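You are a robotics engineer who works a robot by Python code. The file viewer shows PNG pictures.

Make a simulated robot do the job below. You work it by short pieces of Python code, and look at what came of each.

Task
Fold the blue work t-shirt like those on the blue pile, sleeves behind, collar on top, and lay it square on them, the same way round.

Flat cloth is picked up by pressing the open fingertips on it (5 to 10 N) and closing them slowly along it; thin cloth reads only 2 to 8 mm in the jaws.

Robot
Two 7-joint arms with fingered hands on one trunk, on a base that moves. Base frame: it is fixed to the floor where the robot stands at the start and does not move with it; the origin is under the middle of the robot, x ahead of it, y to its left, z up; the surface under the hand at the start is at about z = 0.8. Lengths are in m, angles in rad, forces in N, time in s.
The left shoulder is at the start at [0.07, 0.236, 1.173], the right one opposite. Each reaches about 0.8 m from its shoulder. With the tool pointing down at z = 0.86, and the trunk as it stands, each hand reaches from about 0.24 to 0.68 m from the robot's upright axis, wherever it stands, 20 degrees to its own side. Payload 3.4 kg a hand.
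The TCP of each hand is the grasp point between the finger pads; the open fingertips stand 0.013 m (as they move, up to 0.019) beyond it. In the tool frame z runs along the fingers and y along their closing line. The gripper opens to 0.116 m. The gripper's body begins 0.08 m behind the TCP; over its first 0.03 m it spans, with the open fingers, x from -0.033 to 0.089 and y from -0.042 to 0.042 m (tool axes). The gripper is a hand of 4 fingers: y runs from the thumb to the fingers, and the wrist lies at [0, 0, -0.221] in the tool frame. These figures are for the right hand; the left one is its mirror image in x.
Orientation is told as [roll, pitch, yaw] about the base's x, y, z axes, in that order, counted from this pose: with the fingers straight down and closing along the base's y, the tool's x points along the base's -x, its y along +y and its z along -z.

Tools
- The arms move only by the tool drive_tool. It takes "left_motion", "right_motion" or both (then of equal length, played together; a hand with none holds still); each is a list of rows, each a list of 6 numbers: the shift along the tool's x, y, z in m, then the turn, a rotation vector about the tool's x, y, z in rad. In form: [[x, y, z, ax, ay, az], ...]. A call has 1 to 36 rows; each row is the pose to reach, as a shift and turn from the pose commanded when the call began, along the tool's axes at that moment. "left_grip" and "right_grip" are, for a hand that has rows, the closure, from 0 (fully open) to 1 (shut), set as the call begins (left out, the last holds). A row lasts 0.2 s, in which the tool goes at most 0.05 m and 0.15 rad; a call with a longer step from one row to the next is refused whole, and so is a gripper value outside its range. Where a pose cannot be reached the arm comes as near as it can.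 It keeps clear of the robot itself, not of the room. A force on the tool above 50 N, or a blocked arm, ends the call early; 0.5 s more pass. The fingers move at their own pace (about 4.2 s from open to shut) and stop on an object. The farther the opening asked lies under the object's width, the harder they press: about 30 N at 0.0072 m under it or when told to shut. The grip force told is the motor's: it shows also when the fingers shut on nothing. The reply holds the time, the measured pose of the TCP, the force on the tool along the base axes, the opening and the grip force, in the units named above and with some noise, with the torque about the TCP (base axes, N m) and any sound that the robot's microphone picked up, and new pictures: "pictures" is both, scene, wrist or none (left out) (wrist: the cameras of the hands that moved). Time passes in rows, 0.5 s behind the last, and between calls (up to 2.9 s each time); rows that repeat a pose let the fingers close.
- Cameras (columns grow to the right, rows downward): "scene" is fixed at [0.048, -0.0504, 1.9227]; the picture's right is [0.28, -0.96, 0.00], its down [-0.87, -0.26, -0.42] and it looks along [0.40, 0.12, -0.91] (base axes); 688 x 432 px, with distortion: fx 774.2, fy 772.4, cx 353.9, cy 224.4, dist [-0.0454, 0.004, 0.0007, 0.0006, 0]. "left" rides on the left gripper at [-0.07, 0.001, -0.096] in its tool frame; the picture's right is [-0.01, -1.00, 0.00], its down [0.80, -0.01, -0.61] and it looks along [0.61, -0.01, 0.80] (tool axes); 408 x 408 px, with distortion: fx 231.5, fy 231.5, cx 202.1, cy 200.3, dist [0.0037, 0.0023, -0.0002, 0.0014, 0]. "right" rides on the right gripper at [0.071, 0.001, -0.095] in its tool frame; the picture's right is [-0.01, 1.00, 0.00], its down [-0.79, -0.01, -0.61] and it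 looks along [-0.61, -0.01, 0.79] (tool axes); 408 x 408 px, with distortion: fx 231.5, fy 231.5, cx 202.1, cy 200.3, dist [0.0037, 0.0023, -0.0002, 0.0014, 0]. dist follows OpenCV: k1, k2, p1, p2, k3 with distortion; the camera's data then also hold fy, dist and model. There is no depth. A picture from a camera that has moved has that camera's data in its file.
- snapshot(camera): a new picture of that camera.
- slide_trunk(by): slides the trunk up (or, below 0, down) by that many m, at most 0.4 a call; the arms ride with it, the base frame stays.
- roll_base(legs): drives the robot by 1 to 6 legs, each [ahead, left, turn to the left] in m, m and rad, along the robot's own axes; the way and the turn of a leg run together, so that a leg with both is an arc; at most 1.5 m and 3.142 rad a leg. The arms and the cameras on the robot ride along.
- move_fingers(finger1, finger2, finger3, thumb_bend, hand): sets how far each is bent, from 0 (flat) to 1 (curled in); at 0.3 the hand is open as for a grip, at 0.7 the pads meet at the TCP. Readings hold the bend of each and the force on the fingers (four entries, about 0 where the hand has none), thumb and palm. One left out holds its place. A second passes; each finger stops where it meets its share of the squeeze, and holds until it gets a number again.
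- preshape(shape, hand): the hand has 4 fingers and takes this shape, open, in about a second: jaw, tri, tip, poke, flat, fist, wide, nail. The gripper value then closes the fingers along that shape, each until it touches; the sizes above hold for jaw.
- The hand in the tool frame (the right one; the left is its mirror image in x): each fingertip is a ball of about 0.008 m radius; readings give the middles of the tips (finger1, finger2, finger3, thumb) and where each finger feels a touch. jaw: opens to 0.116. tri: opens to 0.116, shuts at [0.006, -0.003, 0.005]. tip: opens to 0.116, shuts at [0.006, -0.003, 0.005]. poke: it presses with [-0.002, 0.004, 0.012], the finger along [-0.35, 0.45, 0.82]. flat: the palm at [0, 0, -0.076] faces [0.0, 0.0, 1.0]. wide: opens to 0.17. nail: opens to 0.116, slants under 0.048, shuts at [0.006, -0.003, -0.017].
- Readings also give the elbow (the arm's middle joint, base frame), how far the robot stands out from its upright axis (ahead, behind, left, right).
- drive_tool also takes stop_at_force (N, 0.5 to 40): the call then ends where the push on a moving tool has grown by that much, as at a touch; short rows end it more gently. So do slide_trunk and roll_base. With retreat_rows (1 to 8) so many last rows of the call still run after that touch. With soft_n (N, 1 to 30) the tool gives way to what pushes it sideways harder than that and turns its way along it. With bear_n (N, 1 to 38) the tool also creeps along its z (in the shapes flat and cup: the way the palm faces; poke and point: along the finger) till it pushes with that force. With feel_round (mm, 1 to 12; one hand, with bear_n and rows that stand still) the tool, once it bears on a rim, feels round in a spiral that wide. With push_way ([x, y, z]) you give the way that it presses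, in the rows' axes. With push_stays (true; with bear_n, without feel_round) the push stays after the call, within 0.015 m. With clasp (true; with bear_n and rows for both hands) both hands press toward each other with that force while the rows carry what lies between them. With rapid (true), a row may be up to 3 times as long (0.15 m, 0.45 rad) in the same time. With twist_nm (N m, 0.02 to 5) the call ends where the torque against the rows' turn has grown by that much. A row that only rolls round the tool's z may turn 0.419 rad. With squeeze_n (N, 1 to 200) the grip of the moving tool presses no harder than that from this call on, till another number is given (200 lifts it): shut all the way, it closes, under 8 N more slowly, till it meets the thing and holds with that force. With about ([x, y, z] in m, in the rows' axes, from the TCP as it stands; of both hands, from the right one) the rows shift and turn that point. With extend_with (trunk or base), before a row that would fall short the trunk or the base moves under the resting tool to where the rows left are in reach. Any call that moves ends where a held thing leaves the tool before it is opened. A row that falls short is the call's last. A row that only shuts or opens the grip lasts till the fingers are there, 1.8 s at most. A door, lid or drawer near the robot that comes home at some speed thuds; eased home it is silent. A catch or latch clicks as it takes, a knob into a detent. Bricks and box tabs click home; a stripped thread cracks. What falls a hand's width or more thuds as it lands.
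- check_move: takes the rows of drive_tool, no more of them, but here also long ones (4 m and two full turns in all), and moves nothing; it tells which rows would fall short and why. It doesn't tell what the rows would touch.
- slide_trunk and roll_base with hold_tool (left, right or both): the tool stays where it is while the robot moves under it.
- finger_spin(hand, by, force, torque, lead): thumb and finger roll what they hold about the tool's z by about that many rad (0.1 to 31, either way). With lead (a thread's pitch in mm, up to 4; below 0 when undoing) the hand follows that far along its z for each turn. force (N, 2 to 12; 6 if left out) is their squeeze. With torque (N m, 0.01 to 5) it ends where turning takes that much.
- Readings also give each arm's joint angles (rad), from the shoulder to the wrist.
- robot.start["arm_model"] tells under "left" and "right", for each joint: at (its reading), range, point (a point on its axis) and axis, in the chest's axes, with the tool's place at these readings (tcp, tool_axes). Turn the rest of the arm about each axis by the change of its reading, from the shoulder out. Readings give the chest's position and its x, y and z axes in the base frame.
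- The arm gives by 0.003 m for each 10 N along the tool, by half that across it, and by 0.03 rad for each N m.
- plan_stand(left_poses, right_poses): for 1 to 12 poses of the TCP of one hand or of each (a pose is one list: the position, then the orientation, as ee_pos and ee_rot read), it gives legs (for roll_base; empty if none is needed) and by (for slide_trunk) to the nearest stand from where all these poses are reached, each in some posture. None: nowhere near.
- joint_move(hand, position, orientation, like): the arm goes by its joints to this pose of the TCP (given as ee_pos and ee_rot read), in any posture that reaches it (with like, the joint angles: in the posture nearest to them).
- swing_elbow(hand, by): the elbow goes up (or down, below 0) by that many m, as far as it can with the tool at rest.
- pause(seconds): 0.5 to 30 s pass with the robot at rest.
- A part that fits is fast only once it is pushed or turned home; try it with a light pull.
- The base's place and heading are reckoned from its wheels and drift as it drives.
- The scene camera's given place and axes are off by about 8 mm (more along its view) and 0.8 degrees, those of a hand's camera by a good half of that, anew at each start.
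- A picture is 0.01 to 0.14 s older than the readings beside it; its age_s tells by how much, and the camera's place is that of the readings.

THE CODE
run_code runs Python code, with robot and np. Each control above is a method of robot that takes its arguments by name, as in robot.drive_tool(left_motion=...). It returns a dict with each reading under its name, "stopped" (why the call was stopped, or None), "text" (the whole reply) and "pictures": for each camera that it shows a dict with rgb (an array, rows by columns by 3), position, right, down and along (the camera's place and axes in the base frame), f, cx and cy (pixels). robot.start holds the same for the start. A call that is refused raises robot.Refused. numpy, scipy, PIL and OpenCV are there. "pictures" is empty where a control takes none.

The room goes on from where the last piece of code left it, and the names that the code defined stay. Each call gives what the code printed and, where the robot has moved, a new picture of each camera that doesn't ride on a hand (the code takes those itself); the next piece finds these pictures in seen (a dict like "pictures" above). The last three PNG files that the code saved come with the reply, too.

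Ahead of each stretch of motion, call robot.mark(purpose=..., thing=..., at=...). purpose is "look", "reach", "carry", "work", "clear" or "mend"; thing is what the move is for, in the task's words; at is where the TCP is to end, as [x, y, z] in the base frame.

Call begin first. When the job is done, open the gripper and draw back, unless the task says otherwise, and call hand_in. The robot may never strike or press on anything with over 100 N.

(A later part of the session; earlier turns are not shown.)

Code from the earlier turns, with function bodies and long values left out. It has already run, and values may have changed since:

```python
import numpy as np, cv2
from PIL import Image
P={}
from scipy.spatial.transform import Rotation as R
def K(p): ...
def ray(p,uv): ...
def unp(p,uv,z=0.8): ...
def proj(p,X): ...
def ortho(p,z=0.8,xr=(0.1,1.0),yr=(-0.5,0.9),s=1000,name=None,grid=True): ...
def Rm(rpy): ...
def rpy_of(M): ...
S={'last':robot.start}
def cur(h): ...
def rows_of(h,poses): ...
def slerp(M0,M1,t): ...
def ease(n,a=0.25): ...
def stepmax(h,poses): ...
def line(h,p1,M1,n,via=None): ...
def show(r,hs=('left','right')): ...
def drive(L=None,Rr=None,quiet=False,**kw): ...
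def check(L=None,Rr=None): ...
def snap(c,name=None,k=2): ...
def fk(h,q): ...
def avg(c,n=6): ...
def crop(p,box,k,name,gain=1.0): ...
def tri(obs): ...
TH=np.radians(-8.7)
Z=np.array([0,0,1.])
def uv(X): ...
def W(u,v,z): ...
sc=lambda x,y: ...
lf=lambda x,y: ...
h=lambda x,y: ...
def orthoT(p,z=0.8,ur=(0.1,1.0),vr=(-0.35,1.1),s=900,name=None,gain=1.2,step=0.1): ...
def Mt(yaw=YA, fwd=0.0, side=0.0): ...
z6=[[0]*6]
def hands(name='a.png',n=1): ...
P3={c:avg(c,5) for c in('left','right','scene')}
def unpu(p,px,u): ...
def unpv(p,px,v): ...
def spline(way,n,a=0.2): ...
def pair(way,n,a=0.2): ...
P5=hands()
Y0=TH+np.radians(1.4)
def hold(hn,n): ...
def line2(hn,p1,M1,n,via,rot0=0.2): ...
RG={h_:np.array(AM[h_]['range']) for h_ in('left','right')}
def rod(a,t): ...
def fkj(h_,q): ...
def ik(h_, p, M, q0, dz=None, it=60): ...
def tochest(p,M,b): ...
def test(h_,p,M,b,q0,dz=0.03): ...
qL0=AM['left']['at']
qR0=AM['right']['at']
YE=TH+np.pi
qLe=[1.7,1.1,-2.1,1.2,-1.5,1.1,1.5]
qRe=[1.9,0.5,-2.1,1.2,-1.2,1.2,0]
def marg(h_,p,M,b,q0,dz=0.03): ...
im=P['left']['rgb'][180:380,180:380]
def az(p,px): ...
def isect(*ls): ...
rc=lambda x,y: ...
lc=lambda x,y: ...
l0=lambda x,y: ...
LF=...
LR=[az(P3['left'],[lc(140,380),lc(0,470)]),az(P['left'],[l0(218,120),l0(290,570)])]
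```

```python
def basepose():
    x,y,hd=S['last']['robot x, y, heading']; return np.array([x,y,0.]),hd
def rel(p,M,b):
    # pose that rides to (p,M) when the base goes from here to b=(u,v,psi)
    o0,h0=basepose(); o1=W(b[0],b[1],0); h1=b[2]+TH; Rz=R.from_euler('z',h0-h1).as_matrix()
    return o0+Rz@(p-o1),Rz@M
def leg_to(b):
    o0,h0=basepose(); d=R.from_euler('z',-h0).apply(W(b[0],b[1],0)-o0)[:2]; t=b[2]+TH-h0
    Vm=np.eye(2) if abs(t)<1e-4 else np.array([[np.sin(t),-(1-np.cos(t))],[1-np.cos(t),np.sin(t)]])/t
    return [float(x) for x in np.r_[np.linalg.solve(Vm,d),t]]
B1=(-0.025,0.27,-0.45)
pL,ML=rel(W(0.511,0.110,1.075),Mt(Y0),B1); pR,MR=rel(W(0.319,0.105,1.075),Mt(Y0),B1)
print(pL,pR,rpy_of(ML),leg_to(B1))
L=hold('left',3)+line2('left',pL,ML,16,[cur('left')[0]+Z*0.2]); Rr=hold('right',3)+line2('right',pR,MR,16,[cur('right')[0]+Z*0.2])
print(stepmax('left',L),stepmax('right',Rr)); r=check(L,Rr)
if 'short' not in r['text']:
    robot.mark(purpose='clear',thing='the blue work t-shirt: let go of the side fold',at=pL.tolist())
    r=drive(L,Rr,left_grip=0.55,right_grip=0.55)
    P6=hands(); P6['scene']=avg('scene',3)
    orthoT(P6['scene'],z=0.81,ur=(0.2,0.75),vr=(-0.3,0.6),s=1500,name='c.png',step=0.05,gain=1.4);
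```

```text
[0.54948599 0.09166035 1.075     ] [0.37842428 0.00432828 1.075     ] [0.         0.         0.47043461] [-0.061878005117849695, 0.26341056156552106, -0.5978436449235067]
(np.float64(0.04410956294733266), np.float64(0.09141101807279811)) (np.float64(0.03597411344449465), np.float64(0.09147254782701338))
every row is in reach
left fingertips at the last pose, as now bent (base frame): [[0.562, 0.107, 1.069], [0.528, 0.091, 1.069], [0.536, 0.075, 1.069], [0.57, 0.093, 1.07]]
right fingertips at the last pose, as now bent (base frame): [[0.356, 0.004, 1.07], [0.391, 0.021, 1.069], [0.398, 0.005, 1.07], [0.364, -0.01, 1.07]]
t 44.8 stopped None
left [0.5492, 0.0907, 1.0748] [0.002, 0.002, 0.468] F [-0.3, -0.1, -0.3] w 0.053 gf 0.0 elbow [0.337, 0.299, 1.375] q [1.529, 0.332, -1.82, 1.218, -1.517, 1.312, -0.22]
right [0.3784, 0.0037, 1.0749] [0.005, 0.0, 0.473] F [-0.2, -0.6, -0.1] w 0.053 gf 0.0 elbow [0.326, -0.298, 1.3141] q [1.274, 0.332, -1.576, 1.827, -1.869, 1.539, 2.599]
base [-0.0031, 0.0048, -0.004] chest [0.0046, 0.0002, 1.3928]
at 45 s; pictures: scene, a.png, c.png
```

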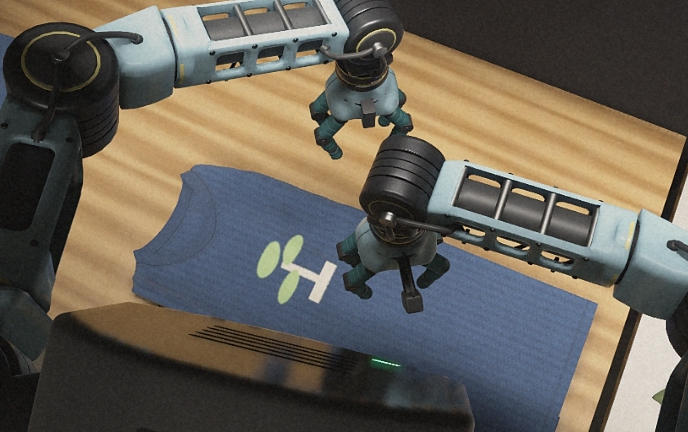

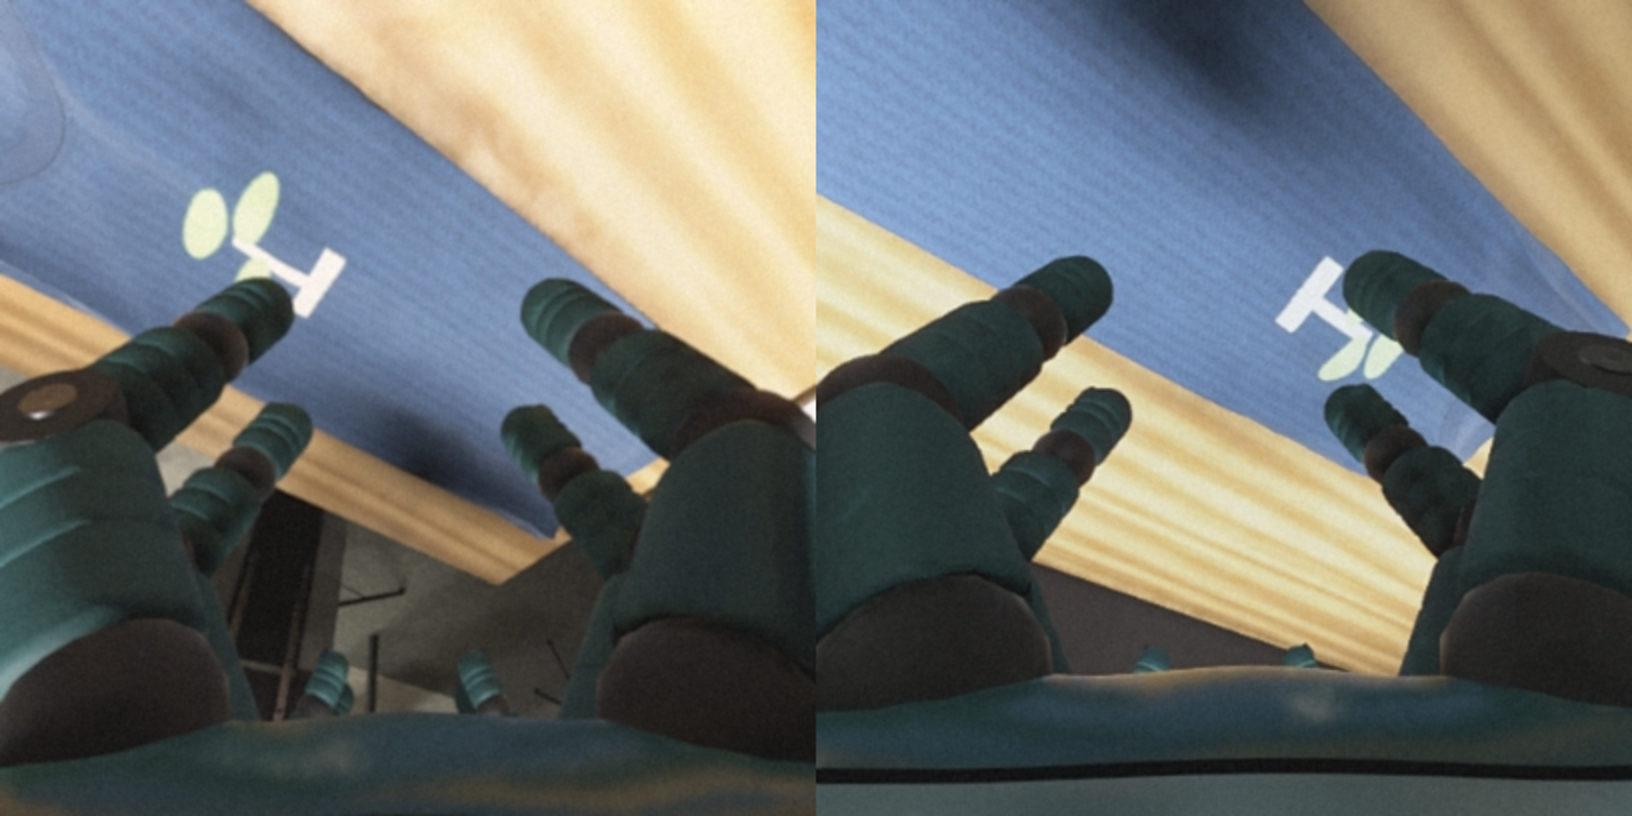

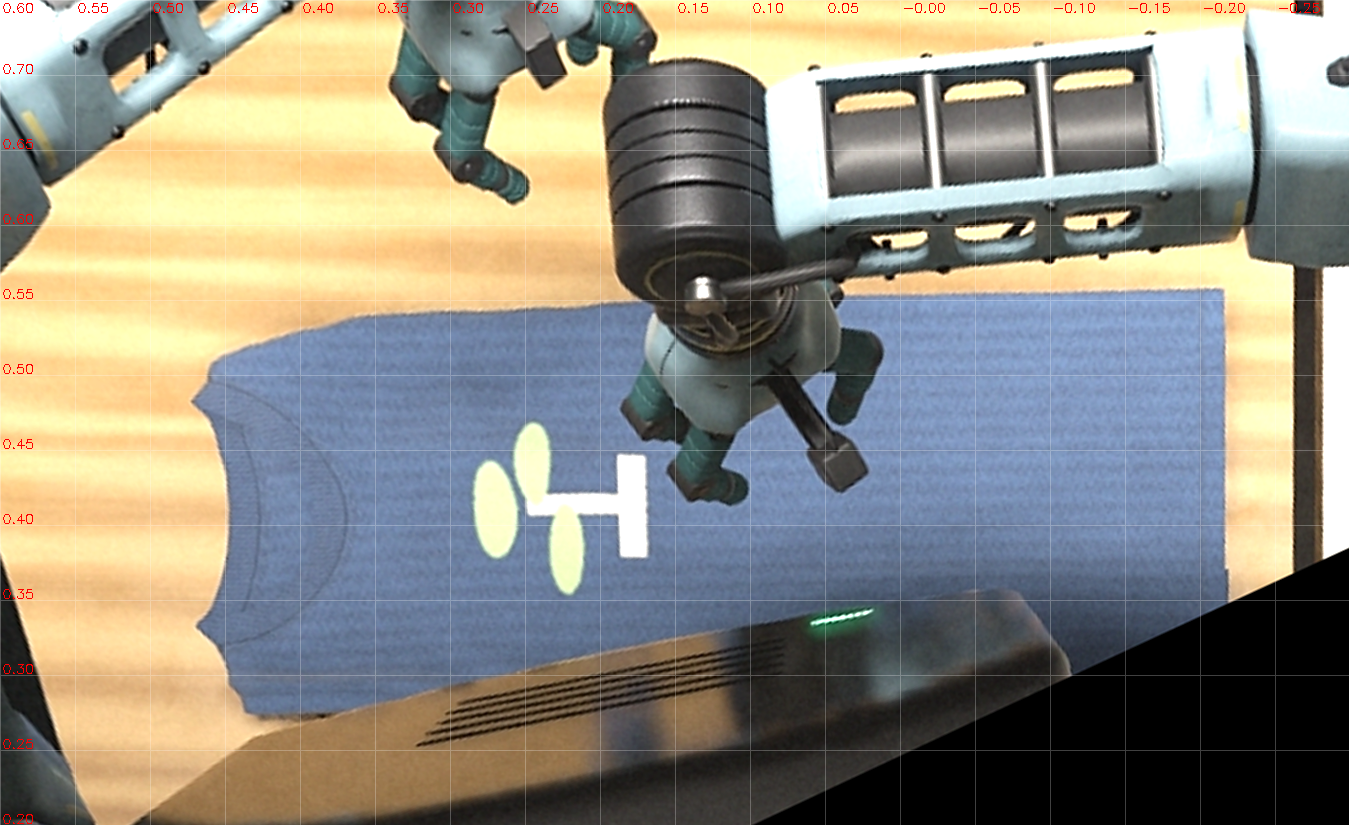

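```python
a=orthoT(P6['left'],z=0.812,ur=(0.2,0.62),vr=(-0.3,0.55),s=1500,step=0.05);b=orthoT(P6['right'],z=0.812,ur=(0.2,0.62),vr=(-0.3,0.55),s=1500,step=0.05)
Image.fromarray(np.vstack([a,b])).save('a.png')
robot.mark(purpose='reach',thing='the blue work t-shirt, both edges at the cross fold',at=W(0.511,0.110,0.82).tolist())
r=robot.roll_base(legs=[leg_to(B1)]); S['last']=r; show(r); print(r['text'][:300])
if r['stopped'] is None:
    r=robot.slide_trunk(by=-0.19); S['last']=r; show(r)
    print(uv(r['left_ee_pos']),uv(r['right_ee_pos']))
    P7=hands('b.png',3); P7['scene']=avg('scene',3); print({k:v for k,v in P7['scene'].items() if k!='rgb'})
    orthoT(P7['scene'],z=0.81,ur=(0.1,0.75),vr=(-0.3,0.8),s=1250,name='c.png',step=0.05,gain=1.3);
```

```text
t 47.0 stopped None
left [0.523, 0.0363, 1.0744] [0.003, 0.0, -0.136] F [0.0, -0.1, 0.1] w 0.053 gf 0.1 elbow [0.468, 0.33, 1.375] q [1.529, 0.333, -1.82, 1.22, -1.52, 1.309, -0.216]
right [0.333, 0.0615, 1.0745] [0.007, -0.002, -0.131] F [-0.1, 0.4, -0.3] w 0.053 gf 0.0 elbow [0.119, -0.155, 1.314] q [1.274, 0.333, -1.578, 1.829, -1.869, 1.538, 2.597]
base [0.0226, 0.2791, -0.607] chest [0.0234, 0.2711, 1.3928]
clock: 47.0
left_ee_pos: [0.523, 0.0363, 1.0744]
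left_ee_rot: [0.003, 0.0, -0.136]
left_contact_force: [0.0, -0.1, 0.1]
left_wrist_torque: [0.02, 0.02, 0.02]
left_gripper_width: 0.053
left_finger_force: 0.1
left_shape: jaw
left_bend: [0.52, 0.52, 0.52, 0.52]
left_finger forces: [0.0, 0.0, 0.0, 0.0, 
t 50.0 stopped None
left [0.5239, 0.0389, 0.8849] [0.002, 0.0, -0.136] F [-0.1, 0.4, -0.2] w 0.053 gf 0.0 elbow [0.468, 0.331, 1.185] q [1.532, 0.333, -1.824, 1.22, -1.515, 1.307, -0.218]
right [0.334, 0.0638, 0.8853] [0.005, 0.0, -0.131] F [0.1, 0.3, 0.0] w 0.053 gf 0.2 elbow [0.12, -0.155, 1.125] q [1.274, 0.332, -1.576, 1.826, -1.869, 1.538, 2.595]
base [0.0227, 0.2792, -0.607] chest [0.0239, 0.2739, 1.2029]
[0.5119879  0.11769796 0.8849    ] [0.32050652 0.11358702 0.8853    ]
{'position': array([ 0.048 , -0.0504,  1.9227]), 'right': array([ 0.2823, -0.9593,  0.    ]), 'down': array([-0.8708, -0.2562, -0.4196]), 'along': array([ 0.4026,  0.1185, -0.9077]), 'f': 774.2, 'cx': 353.9, 'cy': 224.4, 'fy': 772.4, 'dist': array([-0.0454,  0.004 ,  0.0007,  0.0006,  0.    ]), 'model': 'radial', 'age_s': 0.122}
at 50 s; pictures: scene, a.png, b.png, c.png
```

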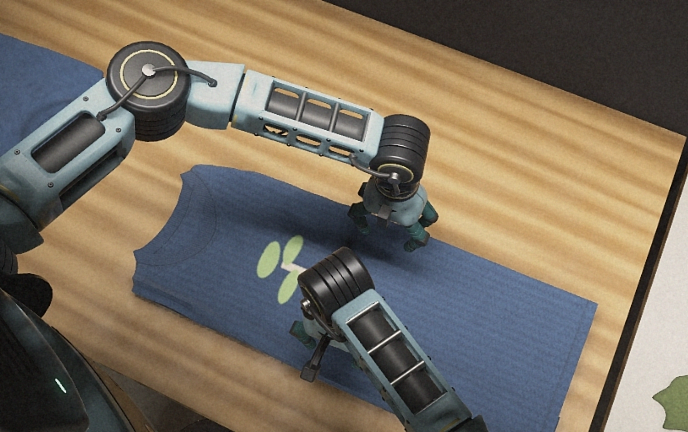

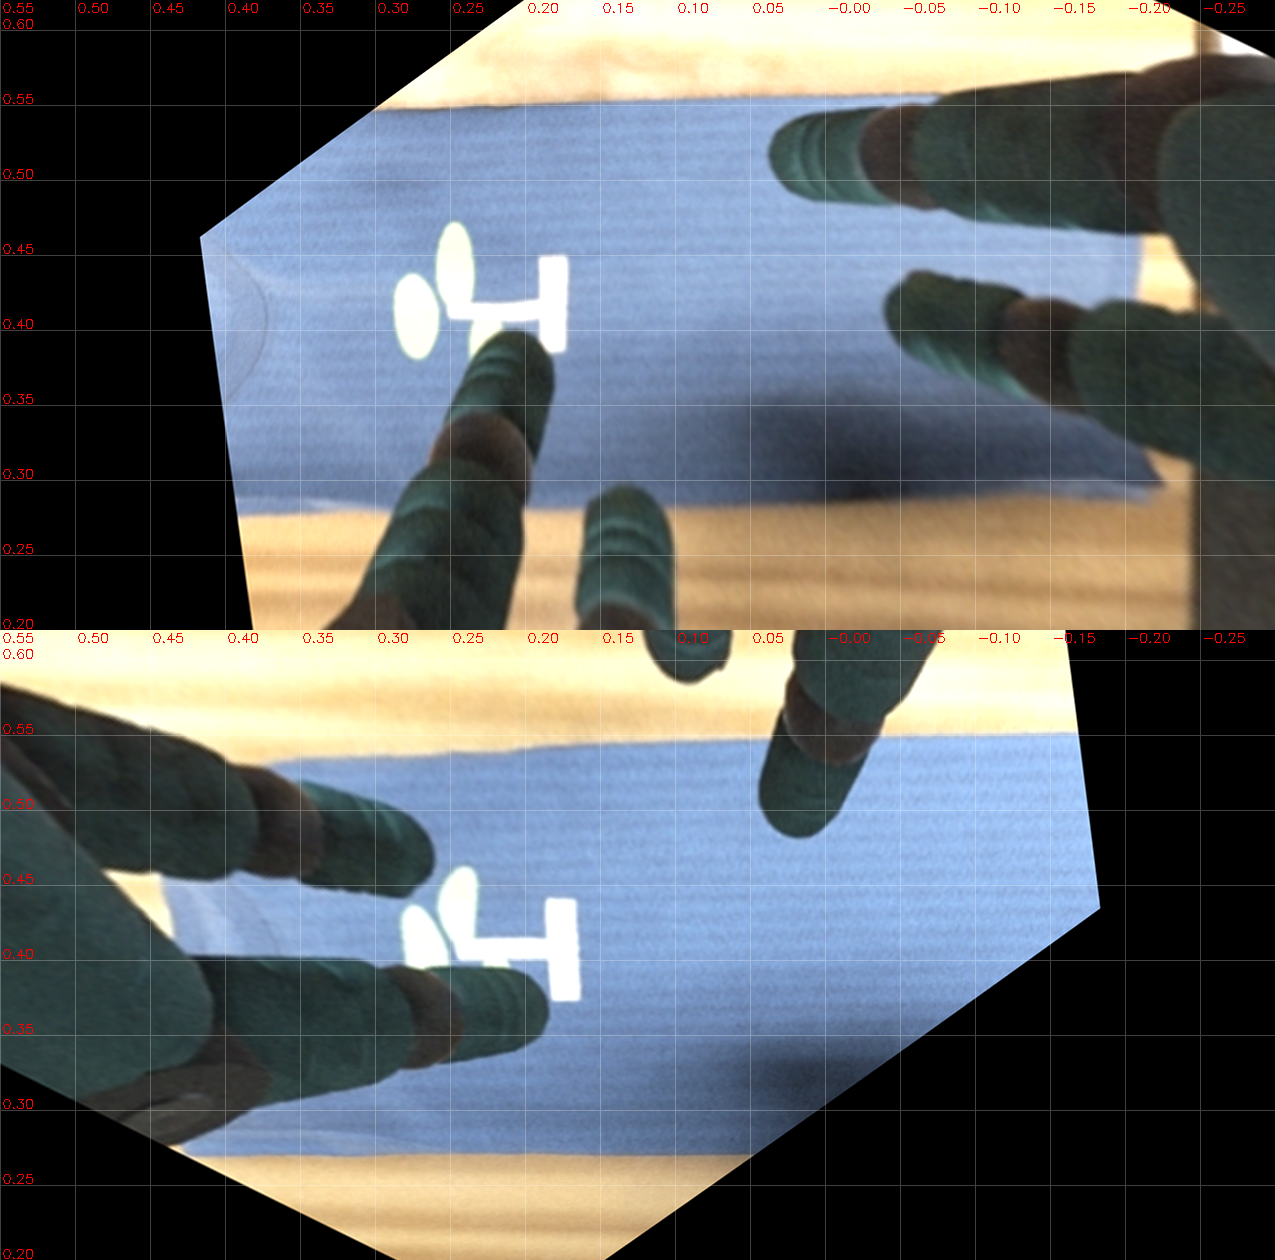

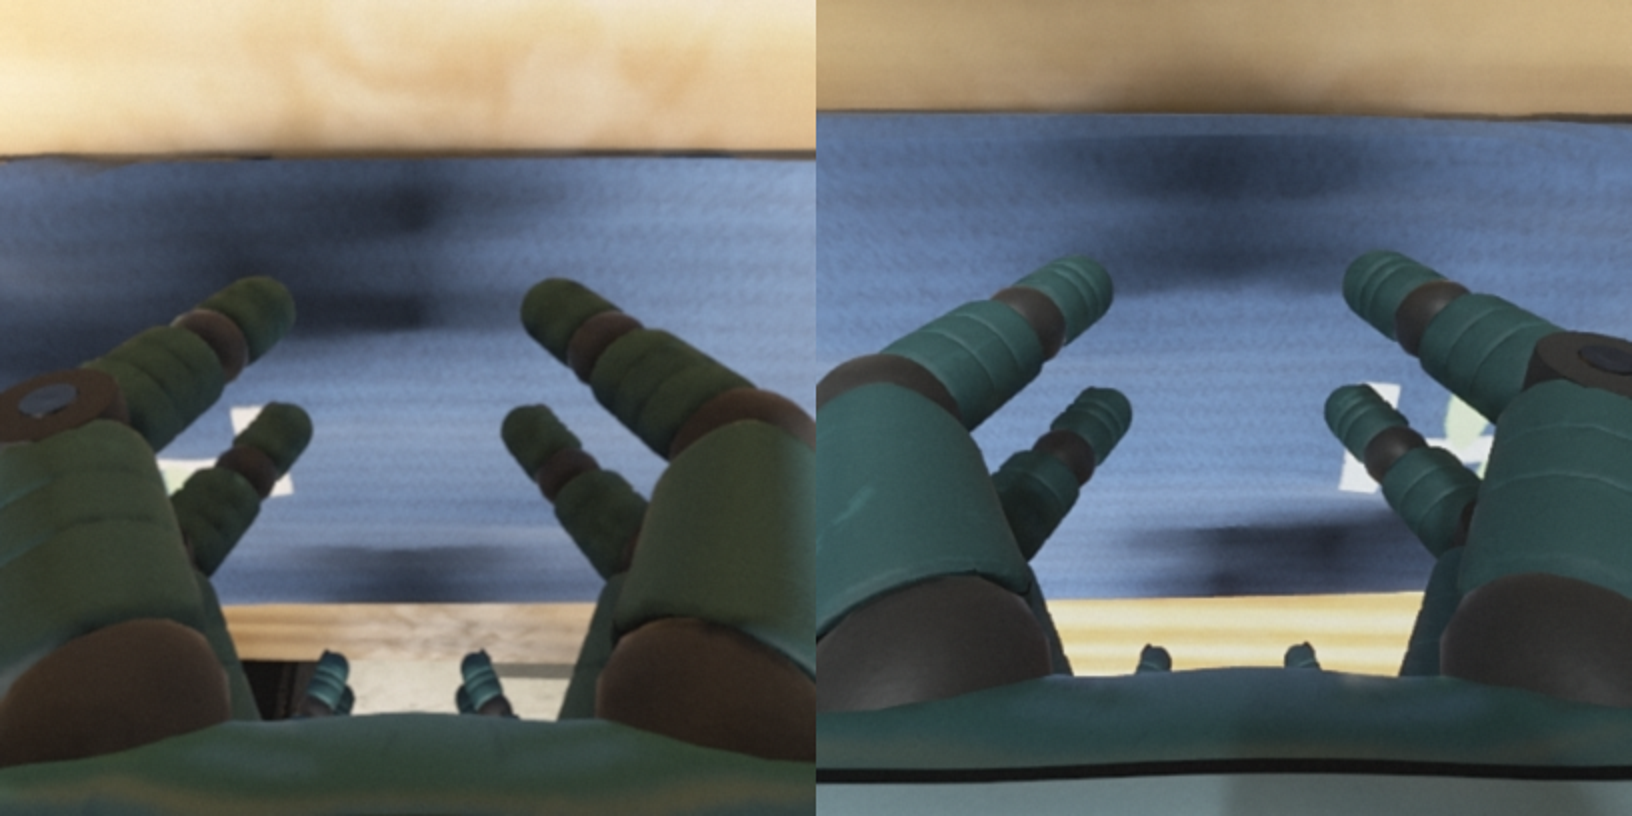

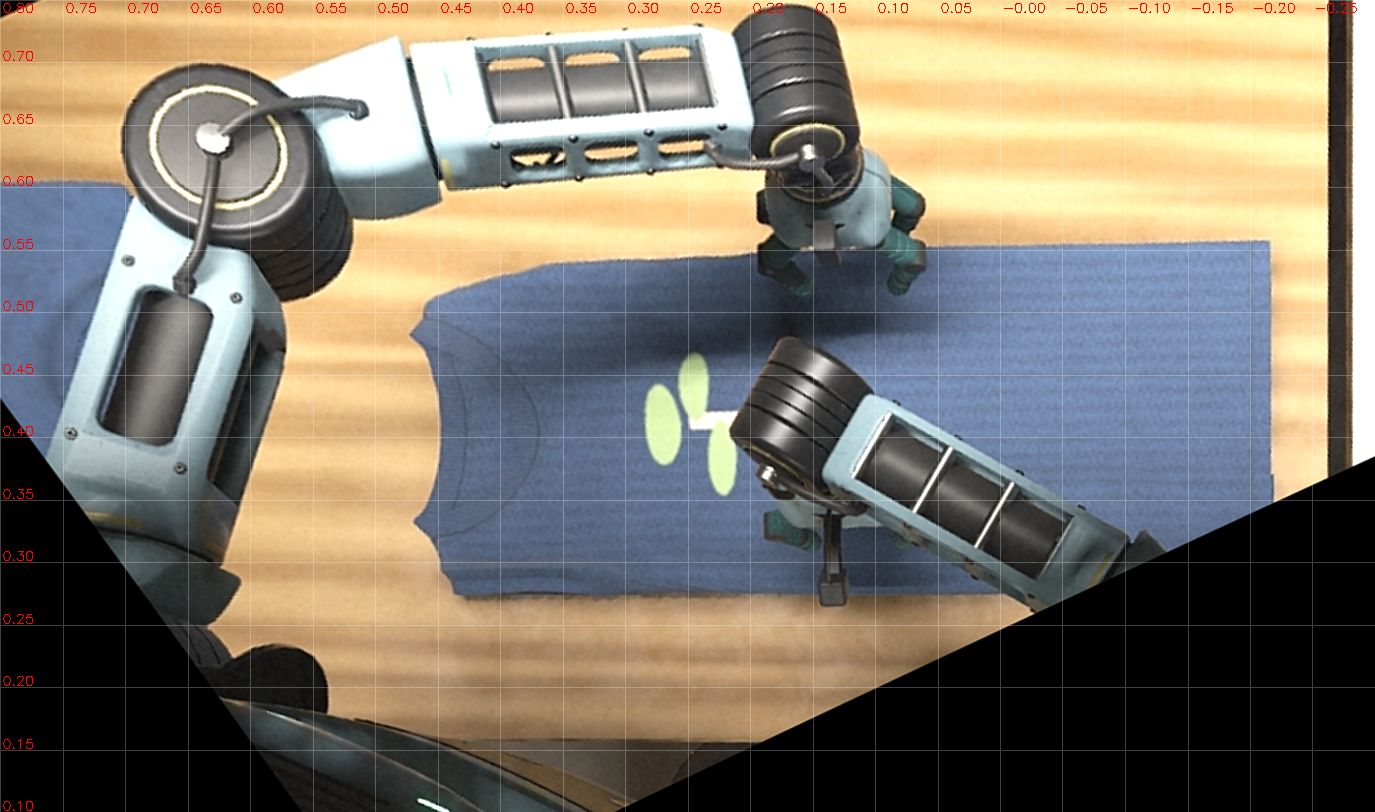

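```python
zz=0.812
print('L bar',uv(unp(P7['left'],[h(293,493),h(263,406),h(230,407)],zz)).round(3))
print('L far edge',uv(unp(P7['left'],[h(200,158),h(410,158),h(700,160)],zz)).round(3),'near',uv(unp(P7['left'],[h(410,602)],zz)).round(3))
print('R bar',uv(unp(P7['right'],[h(1339-816,489),h(1400-816,385)],zz)).round(3))
print('R near edge',uv(unp(P7['right'],[h(200,113),h(420,115),h(700,122)],zz-0.004)).round(3),'far',uv(unp(P7['right'],[h(420,596)],zz)).round(3))
for hn in('left','right'):
    p,M=cur(hn); tips=np.array(S['last'][hn+'_fingertips'])@M.T+p
    print(hn,(proj(P7[hn],tips)*2+0.5).round(0).tolist(),(proj(P7['scene'],tips)).round(1).tolist())
im=P7['scene']['rgb'].copy(); im=cv2.resize(im,None,fx=6,fy=6,interpolation=cv2.INTER_CUBIC); im=np.clip(im*1.6,0,255).astype(np.uint8)
for hn in('left','right'):
    p,M=cur(hn); tips=np.array(S['last'][hn+'_fingertips'])@M.T+p
    for q in proj(P7['scene'],tips): cv2.circle(im,(int(q[0]*6+2.5),int(q[1]*6+2.5)),30,(255,0,0),1)
Image.fromarray(im[180*6:390*6,270*6:460*6]).save('a.png')
```

```text
L bar [[0.389 0.175 0.812]
 [0.449 0.181 0.812]
 [0.448 0.197 0.812]]
L far edge [[0.551 0.185 0.812]
 [0.553 0.117 0.812]
 [0.554 0.023 0.812]] near [[0.281 0.108 0.812]]
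R bar [[0.438 0.179 0.812]
 [0.369 0.195 0.812]]
R near edge [[0.268 0.048 0.808]
 [0.267 0.118 0.808]
 [0.268 0.208 0.808]] far [[0.544 0.127 0.812]]
left [[258.0, 317.0], [281.0, 433.0], [525.0, 438.0], [552.0, 313.0]] [[370.3, 205.6], [360.0, 226.2], [403.4, 243.8], [413.6, 222.5]]
right [[544.0, 318.0], [529.0, 437.0], [284.0, 439.0], [262.0, 320.0]] [[305.7, 341.0], [315.7, 316.8], [361.7, 336.4], [350.2, 360.4]]
at 50 s; pictures: a.png
```

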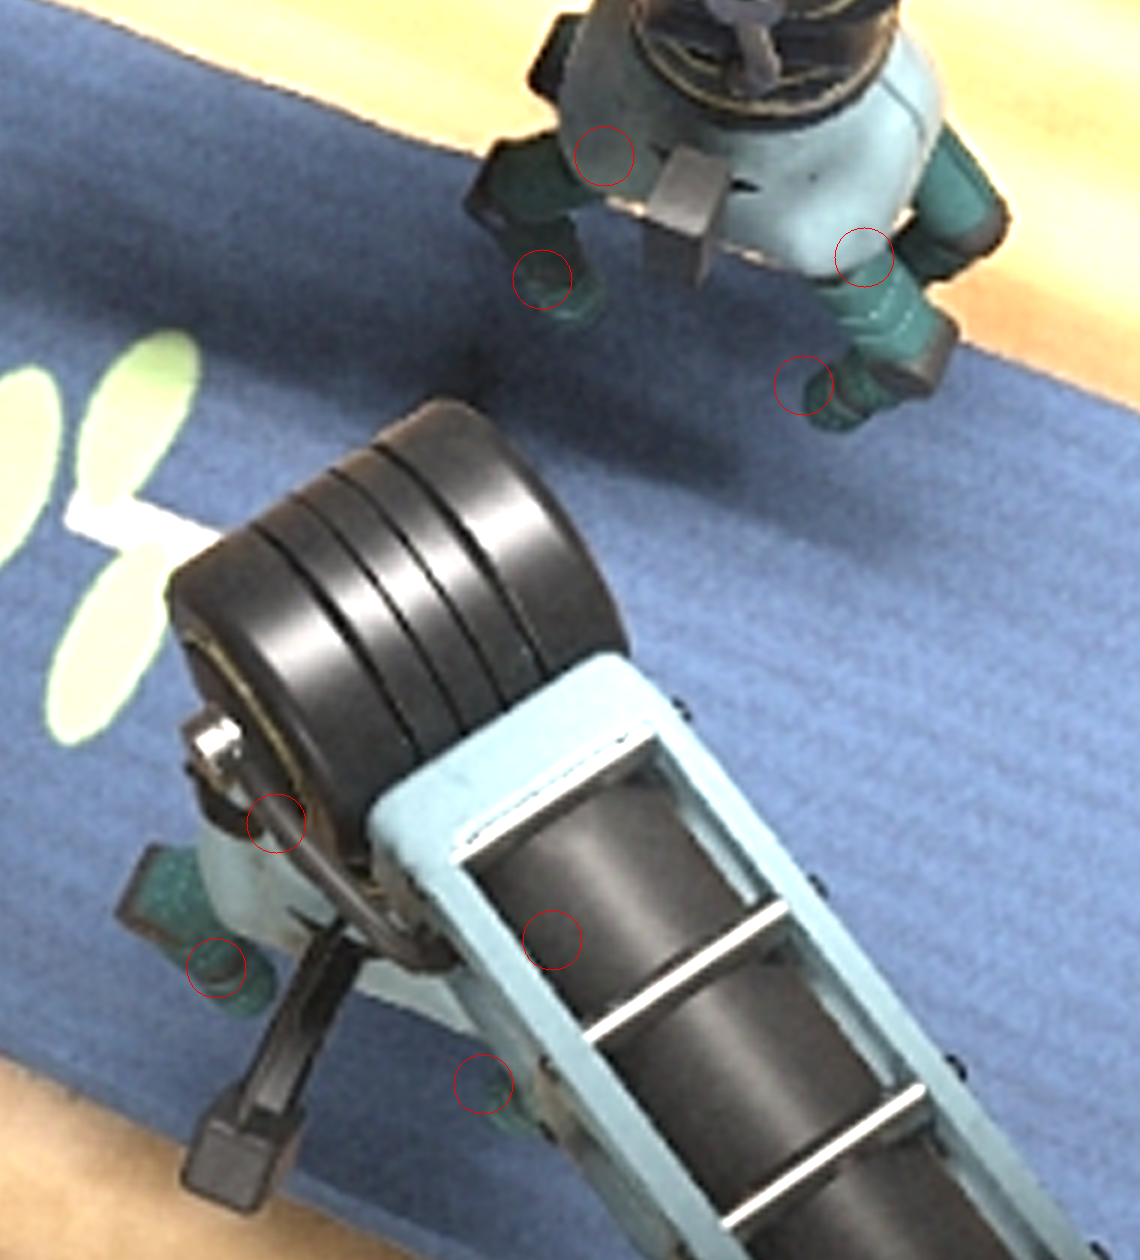

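```python
gL=W(0.511,0.114,0.824); gR=W(0.314,0.110,0.824)
L=line('left',gL,Mt(Y0),5);Rr=line('right',gR,Mt(Y0),5)
r=check(L,Rr)
if 'short' not in r['text']:
    r=drive(L,Rr)
    r=robot.drive_tool(left_motion=z6*6,right_motion=z6*6,bear_n=8); S['last']=r; show(r)
    if min(r['left_contact_force'][2],r['right_contact_force'][2])>6:
        r=robot.drive_tool(left_motion=z6*10,right_motion=z6*10,bear_n=8,left_grip=1,right_grip=1); S['last']=r; show(r)
    hands(); snap('scene','b.png');
```

```text
every row is in reach
left fingertips at the last pose, as now bent (base frame): [[0.545, 0.067, 0.82], [0.508, 0.072, 0.819], [0.499, 0.003, 0.82], [0.536, -0.002, 0.819]]
right fingertips at the last pose, as now bent (base frame): [[0.312, 0.097, 0.818], [0.35, 0.093, 0.819], [0.341, 0.024, 0.819], [0.304, 0.029, 0.818]]
t 51.4 stopped None
left [0.5221, 0.0351, 0.8236] [-0.004, 0.0, -0.127] F [0.2, 0.0, -0.3] w 0.053 gf 0.0 elbow [0.458, 0.317, 1.153] q [1.415, 0.271, -1.857, 1.101, -1.56, 1.206, -0.243]
right [0.3267, 0.0612, 0.8236] [0.005, 0.0, -0.131] F [0.2, 0.2, 0.3] w 0.053 gf 0.0 elbow [0.111, -0.15, 1.098] q [1.178, 0.335, -1.662, 1.766, -1.981, 1.431, 2.573]
base [0.0227, 0.2792, -0.607] chest [0.0239, 0.2737, 1.2029]
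t 53.2 stopped None
left [0.5218, 0.0347, 0.8166] [-0.007, 0.0, -0.127] F [1.0, -0.4, 8.2] w 0.0523 gf 0.0 elbow [0.456, 0.314, 1.148] q [1.398, 0.257, -1.859, 1.072, -1.562, 1.194, -0.257]
right [0.3265, 0.0613, 0.8171] [0.003, -0.005, -0.129] F [0.6, -0.8, 9.3] w 0.0525 gf 0.0 elbow [0.111, -0.149, 1.095] q [1.168, 0.332, -1.67, 1.752, -1.995, 1.417, 2.567]
base [0.0227, 0.2792, -0.607] chest [0.0224, 0.2747, 1.203]
t 58.0 stopped None
left [0.5217, 0.0347, 0.817] [-0.005, 0.0, -0.127] F [0.5, 0.1, 7.8] w 0.0034 gf 29.7 elbow [0.456, 0.314, 1.149] q [1.4, 0.257, -1.857, 1.072, -1.562, 1.196, -0.257]
right [0.3263, 0.0617, 0.8189] [0.007, -0.005, -0.129] F [0.8, -0.7, 7.8] w 0.0013 gf 30.2 elbow [0.11, -0.149, 1.096] q [1.169, 0.335, -1.665, 1.756, -1.991, 1.419, 2.567]
base [0.0227, 0.2792, -0.607] chest [0.0223, 0.2746, 1.2029]
at 59 s; pictures: scene, a.png, b.png
```

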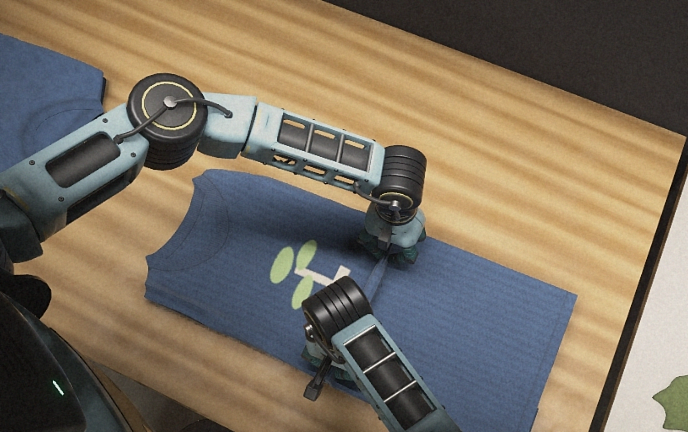

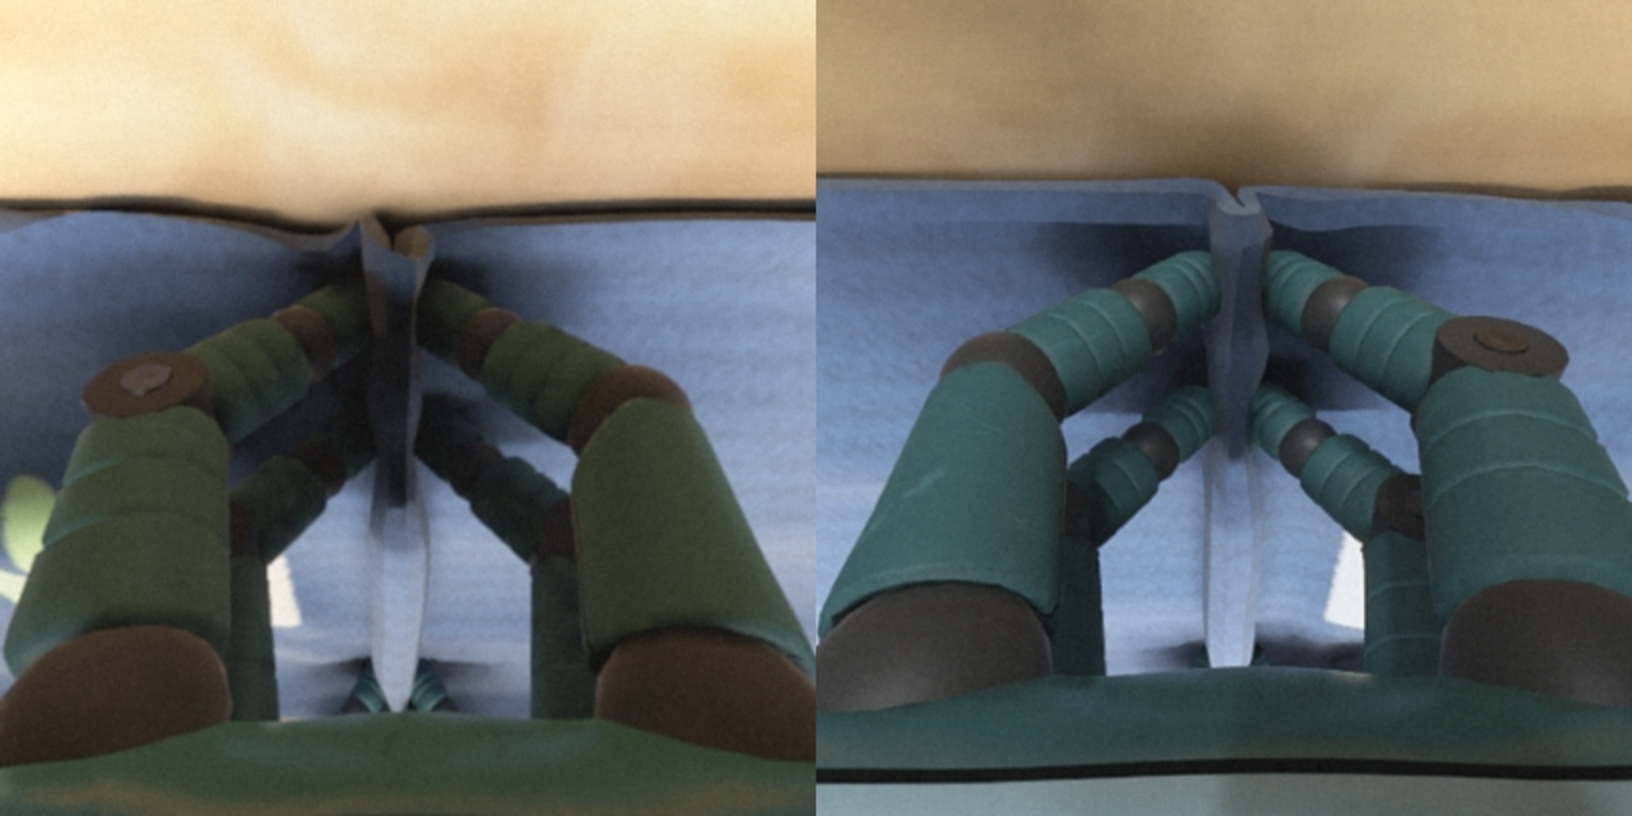

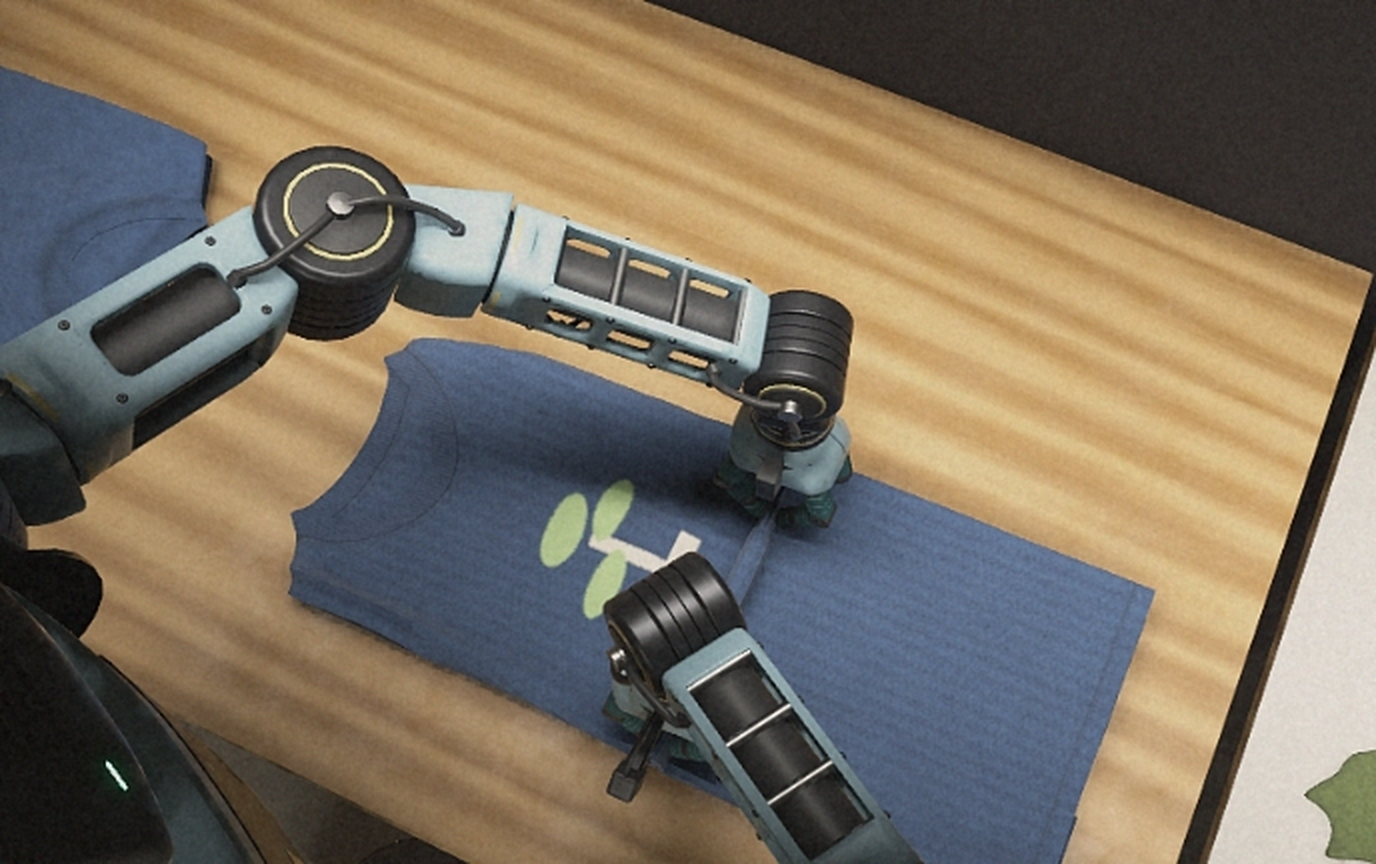

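```python
gL=W(0.5125,0.164,1.01); gR=W(0.3135,0.160,1.01)
L=line('left',gL,Mt(Y0),11,via=[cur('left')[0]+Z*0.08]);Rr=line('right',gR,Mt(Y0),11,via=[cur('right')[0]+Z*0.08])
r=check(L,Rr)
if 'short' not in r['text']:
    robot.mark(purpose='work',thing='the blue work t-shirt: lift by the cross fold to fold it in half',at=(gL+Z*0.21).tolist())
    r=drive(L,Rr)
    hands(); snap('scene','b.png');
```

```text
every row is in reach
left fingertips at the last pose, as now bent (base frame): [[0.552, 0.094, 1.003], [0.514, 0.098, 1.002], [0.512, 0.08, 1.003], [0.548, 0.076, 1.003]]
right fingertips at the last pose, as now bent (base frame): [[0.317, 0.126, 1.002], [0.355, 0.119, 1.001], [0.353, 0.1, 1.003], [0.315, 0.107, 1.002]]
t 61.9 stopped None
left [0.5321, 0.0846, 1.0072] [0.002, 0.002, -0.129] F [-0.6, -0.1, -0.7] w 0.0034 gf 30.3 elbow [0.482, 0.387, 1.24] q [1.733, 0.545, -1.717, 1.463, -1.428, 1.524, -0.19]
right [0.3352, 0.1121, 1.0063] [-0.002, 0.003, -0.129] F [0.0, -0.4, -1.2] w 0.0013 gf 30.3 elbow [0.157, -0.131, 1.18] q [1.464, 0.18, -1.407, 1.841, -1.635, 1.74, 2.744]
base [0.0227, 0.2792, -0.607] chest [0.0243, 0.2742, 1.2044]
at 63 s; pictures: scene, a.png, b.png
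```

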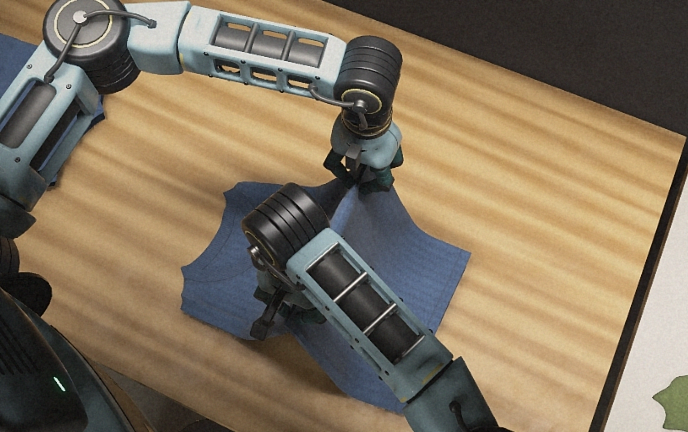

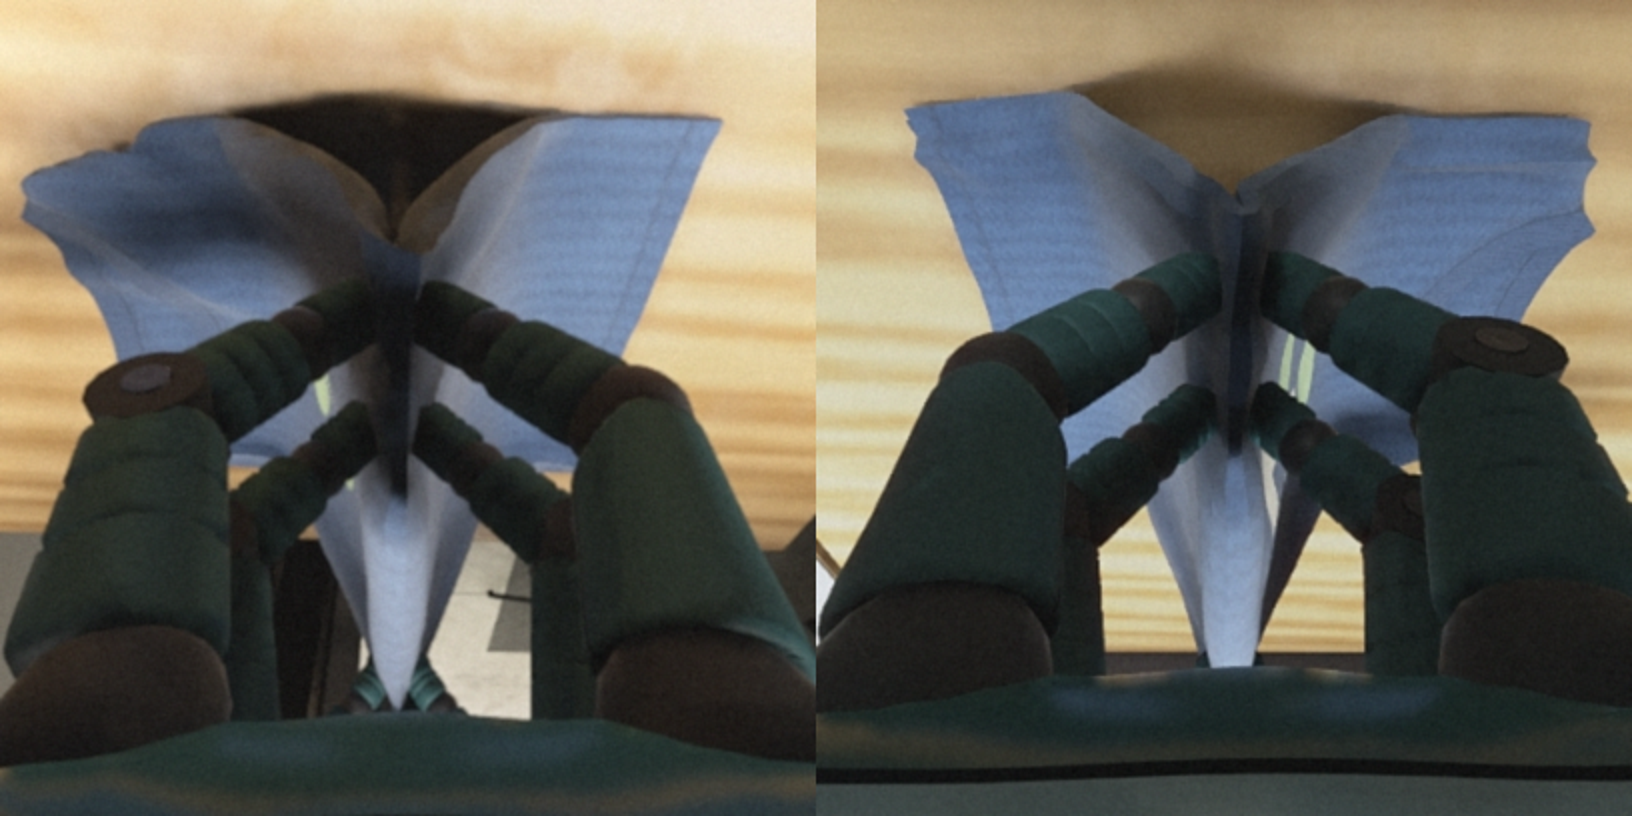

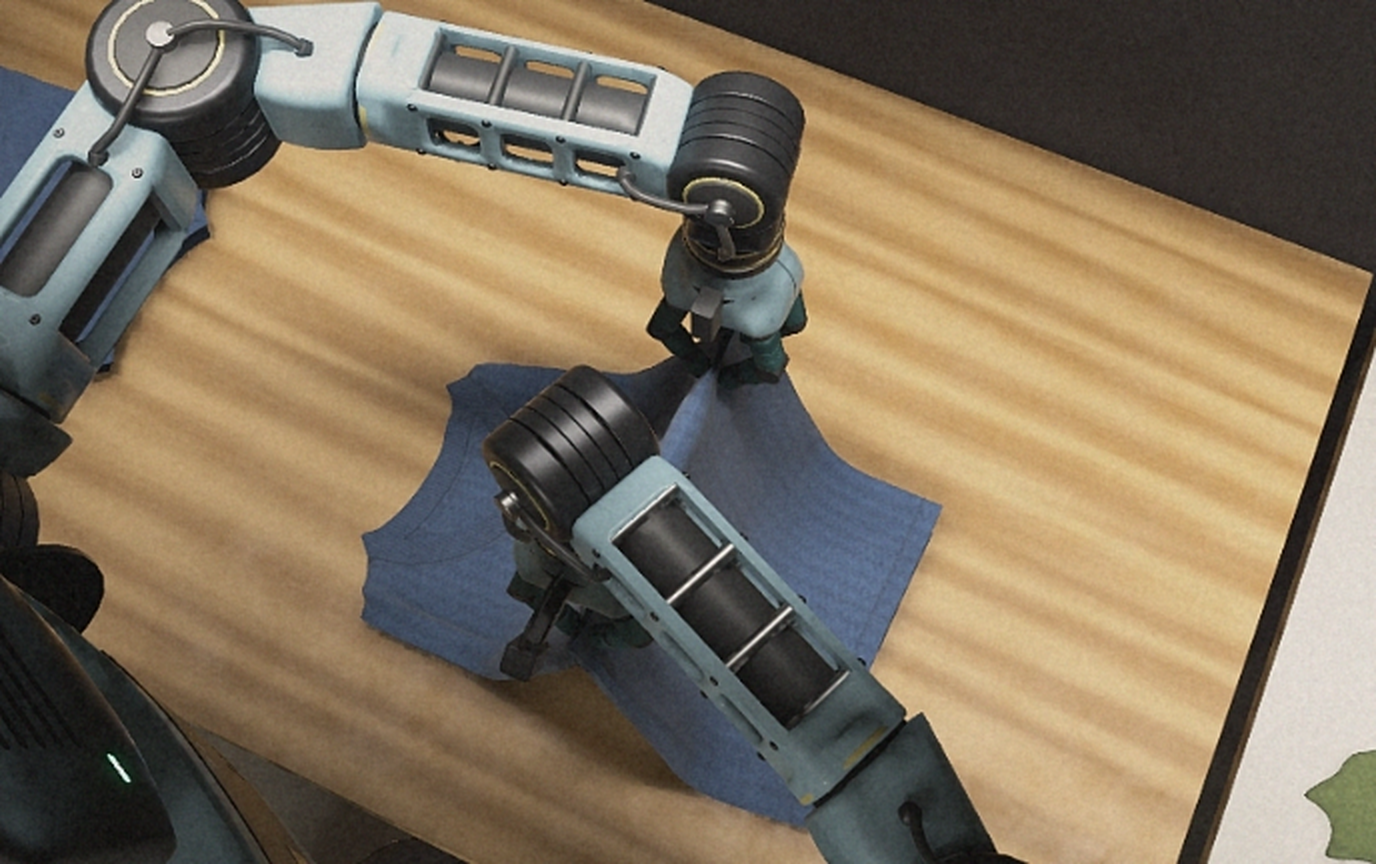

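```python
r=robot.slide_trunk(by=0.21); S['last']=r; show(r)
P8=hands('a.png',3); P8['scene']=avg('scene',3); crop(P8['scene'],(0,0,688,432),2,'b.png',1.6)
im=np.hstack([P8['left']['rgb'][0:220,120:290],P8['right']['rgb'][0:220,130:300]])
Image.fromarray((255*(im/255.)**0.6).astype(np.uint8)).resize((im.shape[1]*4,im.shape[0]*4),Image.BICUBIC).save('c.png')
```

```text
t 70.0 stopped None
left [0.5323, 0.0842, 1.216] [0.002, 0.002, -0.129] F [-0.5, 0.0, -0.7] w 0.0034 gf 30.5 elbow [0.481, 0.387, 1.452] q [1.744, 0.543, -1.735, 1.464, -1.415, 1.515, -0.19]
right [0.336, 0.1111, 1.2162] [-0.007, 0.002, -0.128] F [-0.1, 0.2, -1.0] w 0.0013 gf 29.9 elbow [0.157, -0.13, 1.39] q [1.47, 0.178, -1.408, 1.841, -1.635, 1.744, 2.745]
base [0.0227, 0.2792, -0.607] chest [0.0252, 0.2738, 1.4136]
at 73 s; pictures: scene, a.png, b.png, c.png
```

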